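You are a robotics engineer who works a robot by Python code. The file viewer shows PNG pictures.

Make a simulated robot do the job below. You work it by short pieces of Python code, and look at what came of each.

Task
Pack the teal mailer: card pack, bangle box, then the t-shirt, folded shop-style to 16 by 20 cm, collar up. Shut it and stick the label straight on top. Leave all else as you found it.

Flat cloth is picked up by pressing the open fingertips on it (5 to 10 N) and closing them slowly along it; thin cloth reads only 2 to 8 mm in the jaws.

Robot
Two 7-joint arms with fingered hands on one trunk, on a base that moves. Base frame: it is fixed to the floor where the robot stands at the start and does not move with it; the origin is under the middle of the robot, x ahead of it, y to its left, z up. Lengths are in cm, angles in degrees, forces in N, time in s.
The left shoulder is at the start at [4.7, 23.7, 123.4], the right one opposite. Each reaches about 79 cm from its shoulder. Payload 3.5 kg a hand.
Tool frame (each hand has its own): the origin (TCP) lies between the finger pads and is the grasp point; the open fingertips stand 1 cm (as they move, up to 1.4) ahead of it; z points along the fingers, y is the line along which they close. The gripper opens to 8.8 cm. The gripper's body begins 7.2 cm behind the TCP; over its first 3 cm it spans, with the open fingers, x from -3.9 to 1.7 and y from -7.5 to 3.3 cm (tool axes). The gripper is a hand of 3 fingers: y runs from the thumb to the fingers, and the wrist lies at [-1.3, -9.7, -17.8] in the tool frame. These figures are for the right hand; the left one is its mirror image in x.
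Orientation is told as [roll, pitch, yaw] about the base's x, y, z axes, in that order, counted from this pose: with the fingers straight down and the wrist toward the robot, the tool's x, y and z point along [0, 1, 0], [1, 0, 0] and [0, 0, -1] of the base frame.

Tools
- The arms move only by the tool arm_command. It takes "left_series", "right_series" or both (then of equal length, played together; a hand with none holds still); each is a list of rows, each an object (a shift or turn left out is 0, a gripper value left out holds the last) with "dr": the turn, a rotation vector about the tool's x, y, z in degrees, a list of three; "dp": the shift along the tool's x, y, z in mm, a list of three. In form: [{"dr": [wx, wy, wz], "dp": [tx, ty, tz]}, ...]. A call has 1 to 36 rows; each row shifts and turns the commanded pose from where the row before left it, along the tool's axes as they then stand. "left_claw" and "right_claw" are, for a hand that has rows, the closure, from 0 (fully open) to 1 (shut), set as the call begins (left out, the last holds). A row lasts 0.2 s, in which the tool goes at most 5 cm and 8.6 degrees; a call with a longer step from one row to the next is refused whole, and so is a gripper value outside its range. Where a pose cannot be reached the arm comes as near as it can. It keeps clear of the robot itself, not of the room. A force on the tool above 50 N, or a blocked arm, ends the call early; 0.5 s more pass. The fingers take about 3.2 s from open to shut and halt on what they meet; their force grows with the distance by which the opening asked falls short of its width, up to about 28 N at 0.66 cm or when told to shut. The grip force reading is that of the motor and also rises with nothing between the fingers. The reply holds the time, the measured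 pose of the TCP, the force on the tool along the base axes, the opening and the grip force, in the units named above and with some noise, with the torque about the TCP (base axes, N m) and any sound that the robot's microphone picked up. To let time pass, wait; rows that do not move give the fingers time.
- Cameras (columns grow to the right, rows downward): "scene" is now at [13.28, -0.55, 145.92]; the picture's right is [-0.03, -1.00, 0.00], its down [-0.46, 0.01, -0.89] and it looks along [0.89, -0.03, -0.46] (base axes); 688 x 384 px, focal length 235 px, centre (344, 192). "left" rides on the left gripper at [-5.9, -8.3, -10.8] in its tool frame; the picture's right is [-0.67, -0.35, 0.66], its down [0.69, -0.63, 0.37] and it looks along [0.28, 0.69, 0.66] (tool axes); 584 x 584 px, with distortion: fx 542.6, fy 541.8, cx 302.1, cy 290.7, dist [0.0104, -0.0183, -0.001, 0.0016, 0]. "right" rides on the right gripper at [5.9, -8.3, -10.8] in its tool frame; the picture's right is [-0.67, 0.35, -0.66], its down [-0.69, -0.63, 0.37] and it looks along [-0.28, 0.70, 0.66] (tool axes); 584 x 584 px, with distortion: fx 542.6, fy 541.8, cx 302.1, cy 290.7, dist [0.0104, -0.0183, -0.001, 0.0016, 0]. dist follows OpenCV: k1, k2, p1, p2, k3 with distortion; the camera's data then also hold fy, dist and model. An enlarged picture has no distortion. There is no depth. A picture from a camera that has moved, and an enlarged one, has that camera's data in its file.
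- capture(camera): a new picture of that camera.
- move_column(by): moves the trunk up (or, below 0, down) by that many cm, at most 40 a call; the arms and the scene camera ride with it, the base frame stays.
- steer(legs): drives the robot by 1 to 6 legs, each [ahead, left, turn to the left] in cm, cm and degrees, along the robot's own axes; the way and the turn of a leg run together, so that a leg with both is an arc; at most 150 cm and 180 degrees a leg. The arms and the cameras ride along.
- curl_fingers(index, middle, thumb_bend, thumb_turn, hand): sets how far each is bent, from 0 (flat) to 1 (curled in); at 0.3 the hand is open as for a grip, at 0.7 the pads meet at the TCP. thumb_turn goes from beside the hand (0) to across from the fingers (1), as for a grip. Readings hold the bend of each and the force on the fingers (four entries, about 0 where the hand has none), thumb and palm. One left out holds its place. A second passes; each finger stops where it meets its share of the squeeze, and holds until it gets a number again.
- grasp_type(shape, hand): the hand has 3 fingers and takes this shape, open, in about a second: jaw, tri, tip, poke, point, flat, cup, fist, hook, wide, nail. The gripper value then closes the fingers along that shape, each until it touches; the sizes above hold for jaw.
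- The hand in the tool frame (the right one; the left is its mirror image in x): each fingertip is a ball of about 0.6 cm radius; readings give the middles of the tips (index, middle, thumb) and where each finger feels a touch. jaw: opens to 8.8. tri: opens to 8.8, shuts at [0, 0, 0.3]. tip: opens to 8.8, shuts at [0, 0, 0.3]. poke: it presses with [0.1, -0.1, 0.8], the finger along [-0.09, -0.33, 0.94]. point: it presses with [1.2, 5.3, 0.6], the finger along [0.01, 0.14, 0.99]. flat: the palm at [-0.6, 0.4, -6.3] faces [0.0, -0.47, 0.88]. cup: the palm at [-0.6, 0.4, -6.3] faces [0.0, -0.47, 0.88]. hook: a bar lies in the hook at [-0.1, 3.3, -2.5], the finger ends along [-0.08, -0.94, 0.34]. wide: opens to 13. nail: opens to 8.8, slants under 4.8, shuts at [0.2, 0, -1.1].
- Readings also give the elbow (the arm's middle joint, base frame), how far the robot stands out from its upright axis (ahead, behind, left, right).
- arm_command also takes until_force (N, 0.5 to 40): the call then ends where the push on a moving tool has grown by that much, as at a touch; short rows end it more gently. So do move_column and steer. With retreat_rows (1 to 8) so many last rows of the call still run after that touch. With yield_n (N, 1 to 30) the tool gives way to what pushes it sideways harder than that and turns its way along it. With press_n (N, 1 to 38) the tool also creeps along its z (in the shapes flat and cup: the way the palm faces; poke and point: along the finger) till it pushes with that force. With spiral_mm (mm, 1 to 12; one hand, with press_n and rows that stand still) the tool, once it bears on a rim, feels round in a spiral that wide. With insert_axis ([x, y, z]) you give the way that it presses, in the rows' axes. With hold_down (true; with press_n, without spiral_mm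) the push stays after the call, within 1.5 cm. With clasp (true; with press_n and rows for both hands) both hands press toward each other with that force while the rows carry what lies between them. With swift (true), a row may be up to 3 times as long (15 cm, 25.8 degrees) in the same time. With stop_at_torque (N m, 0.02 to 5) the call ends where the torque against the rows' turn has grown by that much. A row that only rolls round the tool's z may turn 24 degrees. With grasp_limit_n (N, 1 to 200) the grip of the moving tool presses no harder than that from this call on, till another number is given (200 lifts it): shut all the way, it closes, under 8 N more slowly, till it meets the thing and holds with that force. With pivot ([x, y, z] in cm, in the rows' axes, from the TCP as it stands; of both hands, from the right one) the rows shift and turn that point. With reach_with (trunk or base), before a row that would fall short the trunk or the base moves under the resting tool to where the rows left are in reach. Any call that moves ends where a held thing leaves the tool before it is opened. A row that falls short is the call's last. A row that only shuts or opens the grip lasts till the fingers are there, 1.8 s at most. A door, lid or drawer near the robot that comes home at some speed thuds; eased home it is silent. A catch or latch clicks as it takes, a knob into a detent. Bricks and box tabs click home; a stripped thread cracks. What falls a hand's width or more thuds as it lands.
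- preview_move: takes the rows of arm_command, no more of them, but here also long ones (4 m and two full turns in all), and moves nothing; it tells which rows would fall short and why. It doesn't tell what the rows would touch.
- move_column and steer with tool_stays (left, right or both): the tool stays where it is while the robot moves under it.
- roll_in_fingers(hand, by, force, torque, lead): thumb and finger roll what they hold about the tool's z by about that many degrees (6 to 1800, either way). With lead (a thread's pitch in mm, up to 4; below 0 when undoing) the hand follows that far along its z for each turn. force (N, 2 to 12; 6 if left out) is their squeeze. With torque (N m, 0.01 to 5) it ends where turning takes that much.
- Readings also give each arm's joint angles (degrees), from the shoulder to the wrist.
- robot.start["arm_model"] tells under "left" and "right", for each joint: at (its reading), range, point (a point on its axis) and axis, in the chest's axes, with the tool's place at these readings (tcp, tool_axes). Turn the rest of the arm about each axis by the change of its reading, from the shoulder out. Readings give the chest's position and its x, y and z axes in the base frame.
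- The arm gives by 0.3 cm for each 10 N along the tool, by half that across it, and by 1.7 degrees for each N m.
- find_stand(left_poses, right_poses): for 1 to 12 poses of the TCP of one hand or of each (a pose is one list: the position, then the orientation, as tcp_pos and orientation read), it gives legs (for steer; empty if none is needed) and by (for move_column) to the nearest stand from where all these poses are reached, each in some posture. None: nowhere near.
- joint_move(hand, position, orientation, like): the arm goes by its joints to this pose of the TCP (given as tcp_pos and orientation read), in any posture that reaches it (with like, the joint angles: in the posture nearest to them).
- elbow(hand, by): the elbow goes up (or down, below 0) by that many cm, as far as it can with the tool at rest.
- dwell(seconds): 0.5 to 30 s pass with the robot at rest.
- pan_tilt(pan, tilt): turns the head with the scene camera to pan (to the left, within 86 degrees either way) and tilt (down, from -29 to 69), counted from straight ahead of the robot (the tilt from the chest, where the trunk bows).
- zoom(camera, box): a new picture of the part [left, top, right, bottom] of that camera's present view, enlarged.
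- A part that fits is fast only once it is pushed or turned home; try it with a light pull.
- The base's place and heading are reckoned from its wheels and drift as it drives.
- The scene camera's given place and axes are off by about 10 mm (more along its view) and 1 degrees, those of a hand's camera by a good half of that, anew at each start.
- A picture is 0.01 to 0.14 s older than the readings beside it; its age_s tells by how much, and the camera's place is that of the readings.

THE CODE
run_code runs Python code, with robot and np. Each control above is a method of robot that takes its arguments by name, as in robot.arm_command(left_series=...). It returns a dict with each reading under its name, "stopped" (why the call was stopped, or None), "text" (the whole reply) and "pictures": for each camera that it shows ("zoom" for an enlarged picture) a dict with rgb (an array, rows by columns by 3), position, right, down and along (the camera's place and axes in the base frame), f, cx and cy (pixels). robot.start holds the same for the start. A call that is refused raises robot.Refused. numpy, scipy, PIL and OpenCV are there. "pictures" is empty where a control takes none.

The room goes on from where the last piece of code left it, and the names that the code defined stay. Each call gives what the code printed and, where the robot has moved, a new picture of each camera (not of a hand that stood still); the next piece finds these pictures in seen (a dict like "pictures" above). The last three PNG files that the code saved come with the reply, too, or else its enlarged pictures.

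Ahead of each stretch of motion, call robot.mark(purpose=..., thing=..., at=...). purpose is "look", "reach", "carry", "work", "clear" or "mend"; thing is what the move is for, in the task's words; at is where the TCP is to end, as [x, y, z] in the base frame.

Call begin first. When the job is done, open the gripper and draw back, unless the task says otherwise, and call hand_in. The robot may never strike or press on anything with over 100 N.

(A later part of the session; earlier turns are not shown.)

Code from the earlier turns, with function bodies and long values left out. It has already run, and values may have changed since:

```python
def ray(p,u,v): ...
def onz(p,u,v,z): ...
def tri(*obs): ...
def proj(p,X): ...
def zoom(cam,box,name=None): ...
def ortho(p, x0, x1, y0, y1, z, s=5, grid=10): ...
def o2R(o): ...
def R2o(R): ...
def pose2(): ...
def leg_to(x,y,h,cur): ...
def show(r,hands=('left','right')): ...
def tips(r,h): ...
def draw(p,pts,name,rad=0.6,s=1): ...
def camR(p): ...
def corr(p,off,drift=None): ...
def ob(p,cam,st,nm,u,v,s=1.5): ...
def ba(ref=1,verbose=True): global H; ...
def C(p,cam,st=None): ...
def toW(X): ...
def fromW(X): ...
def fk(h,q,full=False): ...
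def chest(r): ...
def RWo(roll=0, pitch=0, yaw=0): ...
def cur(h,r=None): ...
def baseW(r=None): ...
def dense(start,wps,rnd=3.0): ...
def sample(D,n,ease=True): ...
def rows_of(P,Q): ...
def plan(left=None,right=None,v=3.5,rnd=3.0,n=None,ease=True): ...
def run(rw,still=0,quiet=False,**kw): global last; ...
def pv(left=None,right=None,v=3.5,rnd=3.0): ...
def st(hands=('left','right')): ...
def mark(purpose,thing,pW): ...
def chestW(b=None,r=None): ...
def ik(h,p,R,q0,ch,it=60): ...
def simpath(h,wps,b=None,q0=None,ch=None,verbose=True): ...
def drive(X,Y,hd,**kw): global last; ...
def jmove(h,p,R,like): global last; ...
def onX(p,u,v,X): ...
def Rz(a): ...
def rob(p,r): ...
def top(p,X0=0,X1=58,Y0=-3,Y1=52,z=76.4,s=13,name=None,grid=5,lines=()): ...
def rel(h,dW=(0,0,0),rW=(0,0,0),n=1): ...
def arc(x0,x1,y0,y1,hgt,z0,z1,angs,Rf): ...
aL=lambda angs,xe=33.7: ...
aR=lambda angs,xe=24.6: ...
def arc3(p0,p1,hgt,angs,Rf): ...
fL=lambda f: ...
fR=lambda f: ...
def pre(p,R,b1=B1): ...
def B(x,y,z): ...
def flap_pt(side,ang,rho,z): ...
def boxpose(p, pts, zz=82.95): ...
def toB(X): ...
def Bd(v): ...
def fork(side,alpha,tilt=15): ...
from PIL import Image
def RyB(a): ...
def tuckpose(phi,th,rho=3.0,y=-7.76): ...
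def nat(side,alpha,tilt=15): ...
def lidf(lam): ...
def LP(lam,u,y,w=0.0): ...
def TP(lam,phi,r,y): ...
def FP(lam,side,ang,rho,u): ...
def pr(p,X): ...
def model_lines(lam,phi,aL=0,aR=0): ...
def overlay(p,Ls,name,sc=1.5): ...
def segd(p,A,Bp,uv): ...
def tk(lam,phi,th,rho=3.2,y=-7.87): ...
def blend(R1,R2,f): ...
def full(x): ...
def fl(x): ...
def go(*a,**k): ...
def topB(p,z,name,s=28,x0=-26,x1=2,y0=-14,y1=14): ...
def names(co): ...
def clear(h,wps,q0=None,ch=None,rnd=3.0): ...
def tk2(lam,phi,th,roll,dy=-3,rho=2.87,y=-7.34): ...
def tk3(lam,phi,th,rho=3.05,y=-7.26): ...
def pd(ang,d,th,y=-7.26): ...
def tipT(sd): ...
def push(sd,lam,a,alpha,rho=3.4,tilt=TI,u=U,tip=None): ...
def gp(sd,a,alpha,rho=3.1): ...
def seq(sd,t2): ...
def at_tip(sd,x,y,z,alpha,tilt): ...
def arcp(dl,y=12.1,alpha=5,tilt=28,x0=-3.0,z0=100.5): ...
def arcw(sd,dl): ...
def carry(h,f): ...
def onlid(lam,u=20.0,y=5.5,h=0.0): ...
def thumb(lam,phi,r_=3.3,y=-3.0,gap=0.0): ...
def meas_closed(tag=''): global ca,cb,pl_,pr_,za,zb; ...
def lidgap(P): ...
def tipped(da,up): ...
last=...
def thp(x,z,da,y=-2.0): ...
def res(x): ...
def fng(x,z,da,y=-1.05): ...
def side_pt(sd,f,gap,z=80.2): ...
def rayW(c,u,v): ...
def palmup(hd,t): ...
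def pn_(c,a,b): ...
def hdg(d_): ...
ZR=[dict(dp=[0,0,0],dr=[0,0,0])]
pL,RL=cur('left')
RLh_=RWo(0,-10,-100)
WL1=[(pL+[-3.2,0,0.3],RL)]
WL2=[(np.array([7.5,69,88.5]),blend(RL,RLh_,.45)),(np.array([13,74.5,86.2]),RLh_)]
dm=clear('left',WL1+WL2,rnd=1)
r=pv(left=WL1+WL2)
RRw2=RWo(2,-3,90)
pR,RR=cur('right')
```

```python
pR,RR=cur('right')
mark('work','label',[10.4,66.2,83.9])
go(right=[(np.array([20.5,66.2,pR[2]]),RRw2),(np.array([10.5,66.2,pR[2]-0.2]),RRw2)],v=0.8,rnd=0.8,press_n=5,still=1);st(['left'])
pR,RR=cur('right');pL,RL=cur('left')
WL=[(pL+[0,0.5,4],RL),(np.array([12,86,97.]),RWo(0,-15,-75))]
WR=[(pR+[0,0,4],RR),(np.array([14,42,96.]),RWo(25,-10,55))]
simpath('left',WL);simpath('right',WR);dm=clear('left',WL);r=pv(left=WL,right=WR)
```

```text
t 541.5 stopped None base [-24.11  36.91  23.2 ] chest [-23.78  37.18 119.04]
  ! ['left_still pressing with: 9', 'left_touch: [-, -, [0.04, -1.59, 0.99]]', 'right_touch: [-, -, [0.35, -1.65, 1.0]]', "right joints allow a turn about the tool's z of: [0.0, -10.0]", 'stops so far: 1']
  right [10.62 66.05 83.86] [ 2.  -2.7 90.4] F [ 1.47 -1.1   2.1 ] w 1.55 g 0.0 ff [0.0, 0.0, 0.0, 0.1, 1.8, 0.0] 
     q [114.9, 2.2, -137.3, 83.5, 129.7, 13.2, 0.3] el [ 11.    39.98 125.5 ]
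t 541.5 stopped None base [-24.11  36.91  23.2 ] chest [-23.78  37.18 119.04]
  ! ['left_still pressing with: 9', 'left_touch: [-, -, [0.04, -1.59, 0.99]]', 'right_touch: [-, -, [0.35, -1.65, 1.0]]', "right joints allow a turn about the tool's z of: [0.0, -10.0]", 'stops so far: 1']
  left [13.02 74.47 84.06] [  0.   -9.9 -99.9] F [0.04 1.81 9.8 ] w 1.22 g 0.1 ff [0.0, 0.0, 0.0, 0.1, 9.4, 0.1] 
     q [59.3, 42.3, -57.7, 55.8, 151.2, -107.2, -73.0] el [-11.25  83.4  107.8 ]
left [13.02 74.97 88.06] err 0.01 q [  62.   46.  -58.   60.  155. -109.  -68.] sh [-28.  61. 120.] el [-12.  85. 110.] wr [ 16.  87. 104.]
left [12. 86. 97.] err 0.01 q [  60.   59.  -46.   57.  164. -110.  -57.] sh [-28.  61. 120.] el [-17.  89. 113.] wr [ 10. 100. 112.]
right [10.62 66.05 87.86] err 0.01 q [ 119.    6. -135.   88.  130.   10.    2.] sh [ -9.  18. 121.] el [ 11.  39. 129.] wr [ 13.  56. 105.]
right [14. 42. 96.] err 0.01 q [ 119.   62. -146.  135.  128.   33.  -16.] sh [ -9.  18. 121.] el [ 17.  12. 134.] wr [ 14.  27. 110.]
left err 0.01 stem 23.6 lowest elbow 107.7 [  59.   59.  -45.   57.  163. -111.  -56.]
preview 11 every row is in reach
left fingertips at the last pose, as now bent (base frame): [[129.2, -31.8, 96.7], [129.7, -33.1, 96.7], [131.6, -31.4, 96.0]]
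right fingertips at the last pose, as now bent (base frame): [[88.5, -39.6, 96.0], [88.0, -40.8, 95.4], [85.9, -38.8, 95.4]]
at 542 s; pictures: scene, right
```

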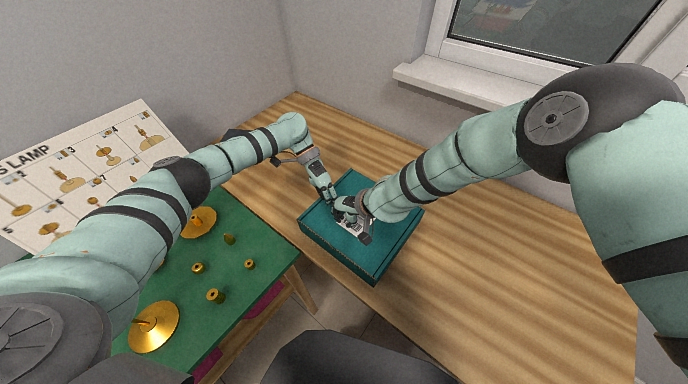

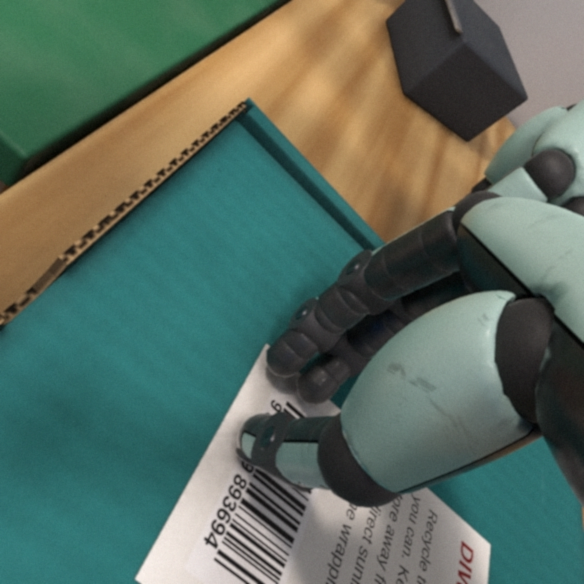

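```python
WL=[(np.array([12,86,97.]),RWo(0,-15,-75))];WR=[(np.array([17,41,94.]),RWo(40,-15,40))]
mark('clear','teal mailer',WR[-1][0])
go(left=[(pL+[0,0.7,3],RL)],right=[(pR+[0,-0.7,3],RR)],n=2,quiet=True)
r=pv(left=WL,right=WR)
if 'every row' in r['text']: go(left=WL,right=WR,v=3.0,left_claw=0.0,right_claw=0.0,still=5)
last=robot.dwell(seconds=3);st()
z4=zoom('scene',[290,160,440,295],'z4.png');c4=C(z4,'scene')
zb=zoom('scene',[60,110,320,370],'zb.png')
topB(c4,83.0,'t1.png',s=26,x0=-27,x1=3,y0=-15,y1=15)
```

```text
preview 10 every row is in reach
left fingertips at the last pose, as now bent (base frame): [[129.2, -31.8, 97.0], [129.8, -33.1, 97.0], [131.7, -31.3, 96.4]]
right fingertips at the last pose, as now bent (base frame): [[87.8, -43.1, 94.3], [87.3, -44.0, 93.4], [85.7, -41.6, 93.3]]
t 545.7 stopped None base [-24.11  36.91  23.2 ] chest [-23.67  37.13 119.02]
  ! ['left_mean force: [0.35, -1.56, 1.24]', 'right_mean force: [-0.7, -1.4, 0.33]', "left joints allow a turn about the tool's z of: [10.0, -220.0]", "right joints allow a turn about the tool's z of: [40.0, -300.0]", 'stops so far: 1']
  left [12.07 85.94 96.95] [  0.2 -14.9 -75.3] F [1.64 0.18 1.2 ] w 8.18 g 0.0 ff [0.1, 0.0, 0.0, 0.0, 0.0, 0.0] 
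     q [54.7, 55.0, -31.2, 57.5, 156.7, -118.3, -49.2] el [-16.82  87.78 110.8 ]
  right [17.02 40.89 93.89] [ 39.9 -15.2  40.1] F [ 1.2  -0.87  0.1 ] w 8.25 g 0.0 ff [0.0, 0.0, 0.0, 0.0, 0.0, 0.1] 
     q [90.6, 75.4, -125.1, 130.8, 116.5, 34.1, -10.5] el [ 16.99   3.16 124.6 ]
t 549.1 stopped None base [-24.11  36.91  23.2 ] chest [-23.67  37.13 119.02]
  ! ['left_mean force: [0.37, -1.59, 1.26]', 'right_mean force: [-0.64, -1.37, 0.14]', 'stops so far: 1']
  left [12.07 85.94 96.95] [  0.2 -14.9 -75.3] F [1.64 0.18 1.3 ] w 8.18 g 0.0 ff [0.0, 0.0, 0.1, 0.1, 0.1, 0.0] 
     q [54.7, 55.0, -31.2, 57.5, 156.7, -118.3, -49.2] el [-16.82  87.78 110.8 ]
  right [17.01 40.89 93.89] [ 39.9 -15.2  40.1] F [ 1.3  -0.88  0.1 ] w 8.25 g 0.1 ff [0.0, 0.0, 0.0, 0.0, 0.0, 0.0] 
     q [90.6, 75.4, -125.1, 130.8, 116.5, 34.1, -10.5] el [ 16.99   3.16 124.6 ]
at 551 s; pictures: scene, right, left, z4.png, zb.png, t1.png
```

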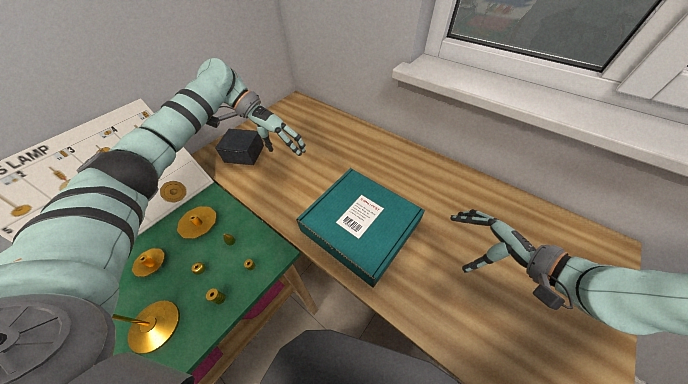

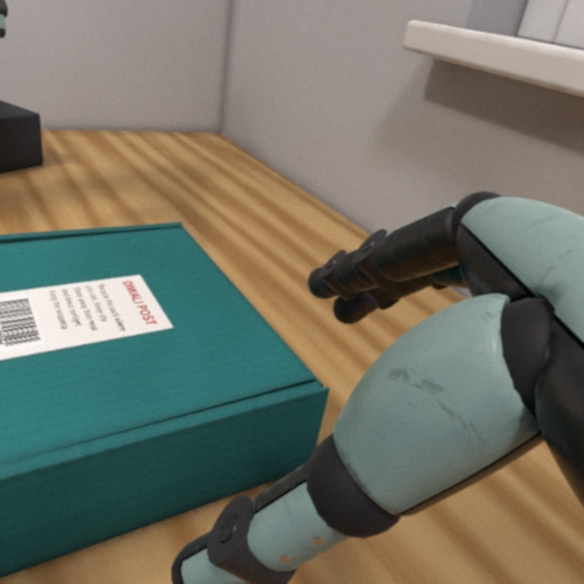

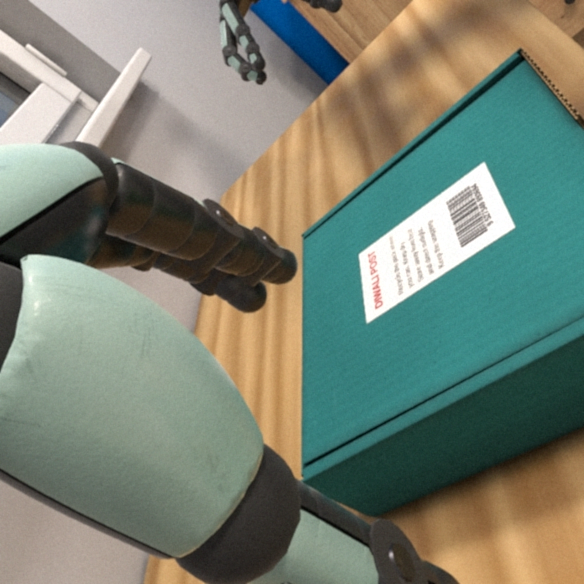

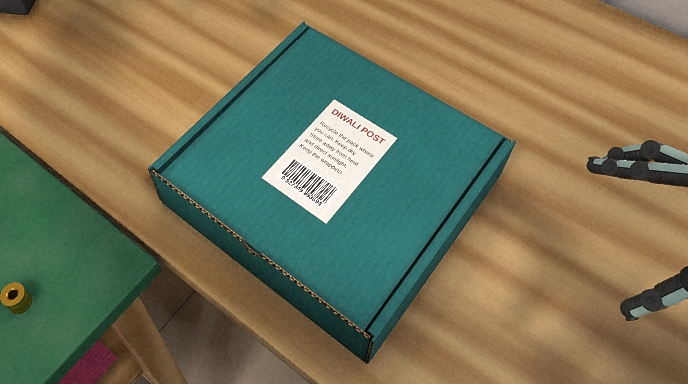

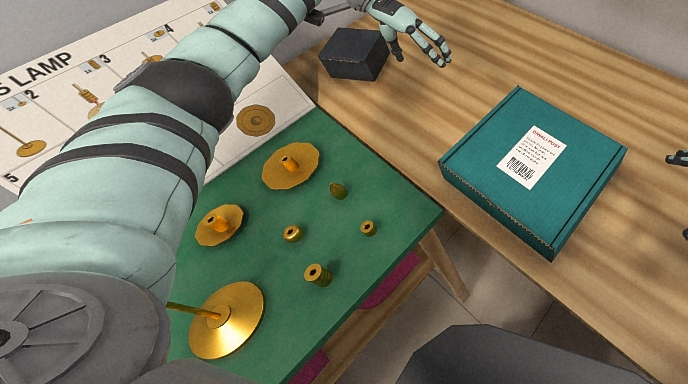

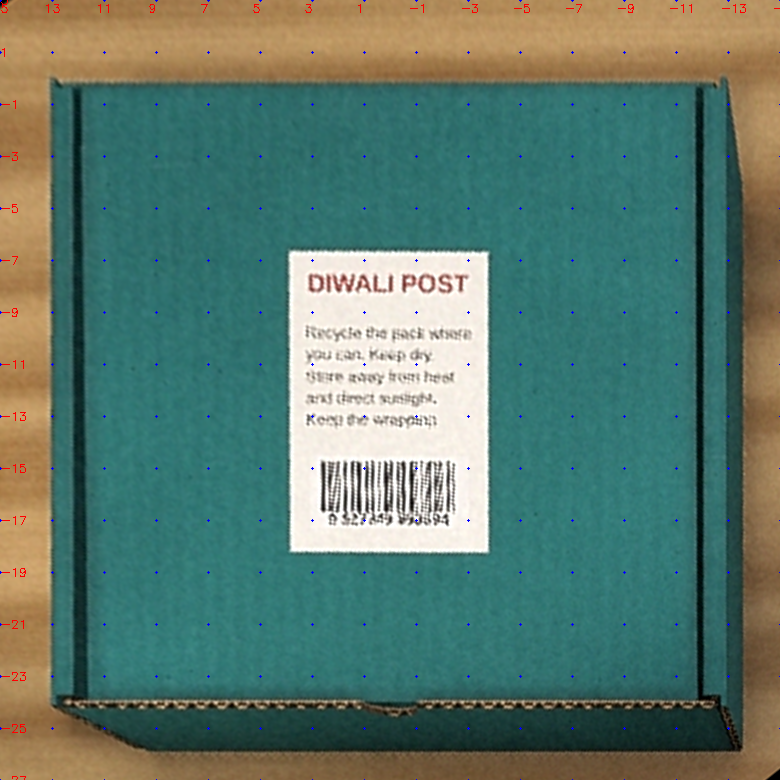

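```python
z6=zoom('right',[0,220,220,440],'z6.png')
zl=zoom('scene',[212,120,272,172],'zl.png');c3=C(zl,'scene')
z5=zoom('left',[330,130,560,360],'z5.png')
Qn=np.array([toB(toW(onz(c4,*q_,83.0))) for q_ in[(333,99),(397,138),(328,223),(262,178)]]);print(Qn.round(2))
print('label angle to box',np.degrees(np.arctan2(*(Qn[0]-Qn[3])[1::-1])).round(1),np.degrees(np.arctan2(*(Qn[1]-Qn[2])[1::-1])).round(1))
print(boxpose(c4,dict(FL=(149,168),FR=(374,337),BR=(515,141),BL=(304,22))))
```

```text
[[ -6.7    3.95  83.  ]
 [ -6.69  -3.77  83.  ]
 [-18.08  -3.91  83.  ]
 [-18.21   3.71  83.  ]]
label angle to box 1.2 0.7
corners [[3.93, 77.14], [3.97, 51.42], [27.78, 51.15], [27.91, 76.93]] res 0.22 centre [15.87 64.16]
(array([27.87, 64.1 ,  0.  ]), np.float64(-0.3213679648556429))
at 554 s; pictures: z6.png, zl.png, z5.png
```

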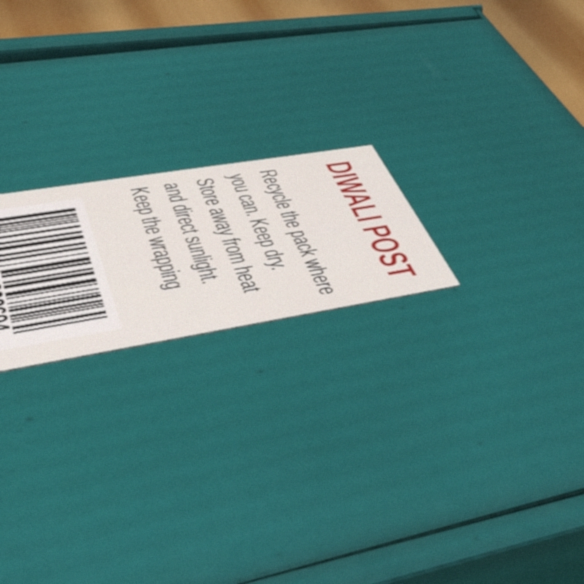

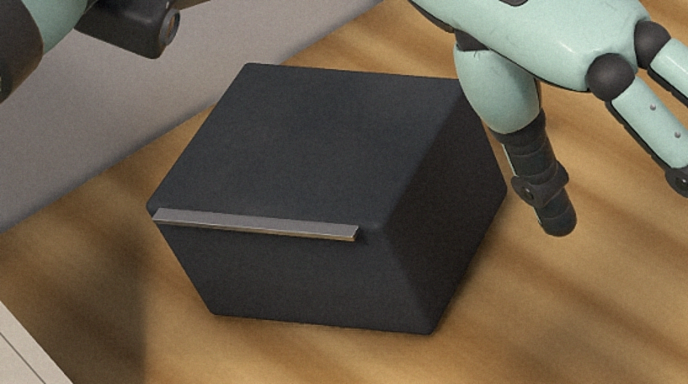

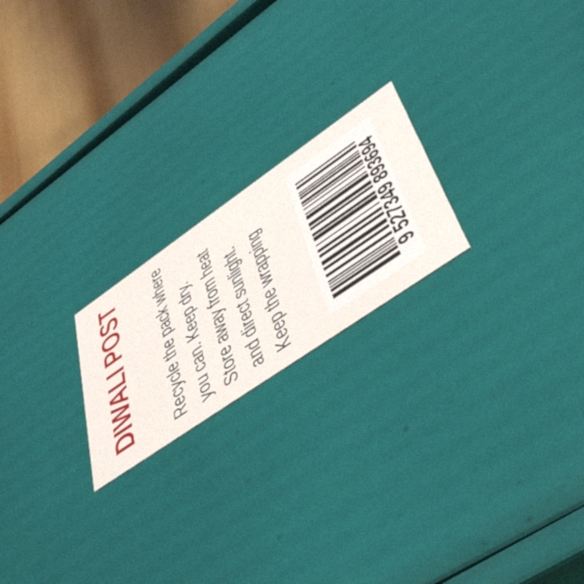

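Request:
hand_in()

```text
Handed in.
```

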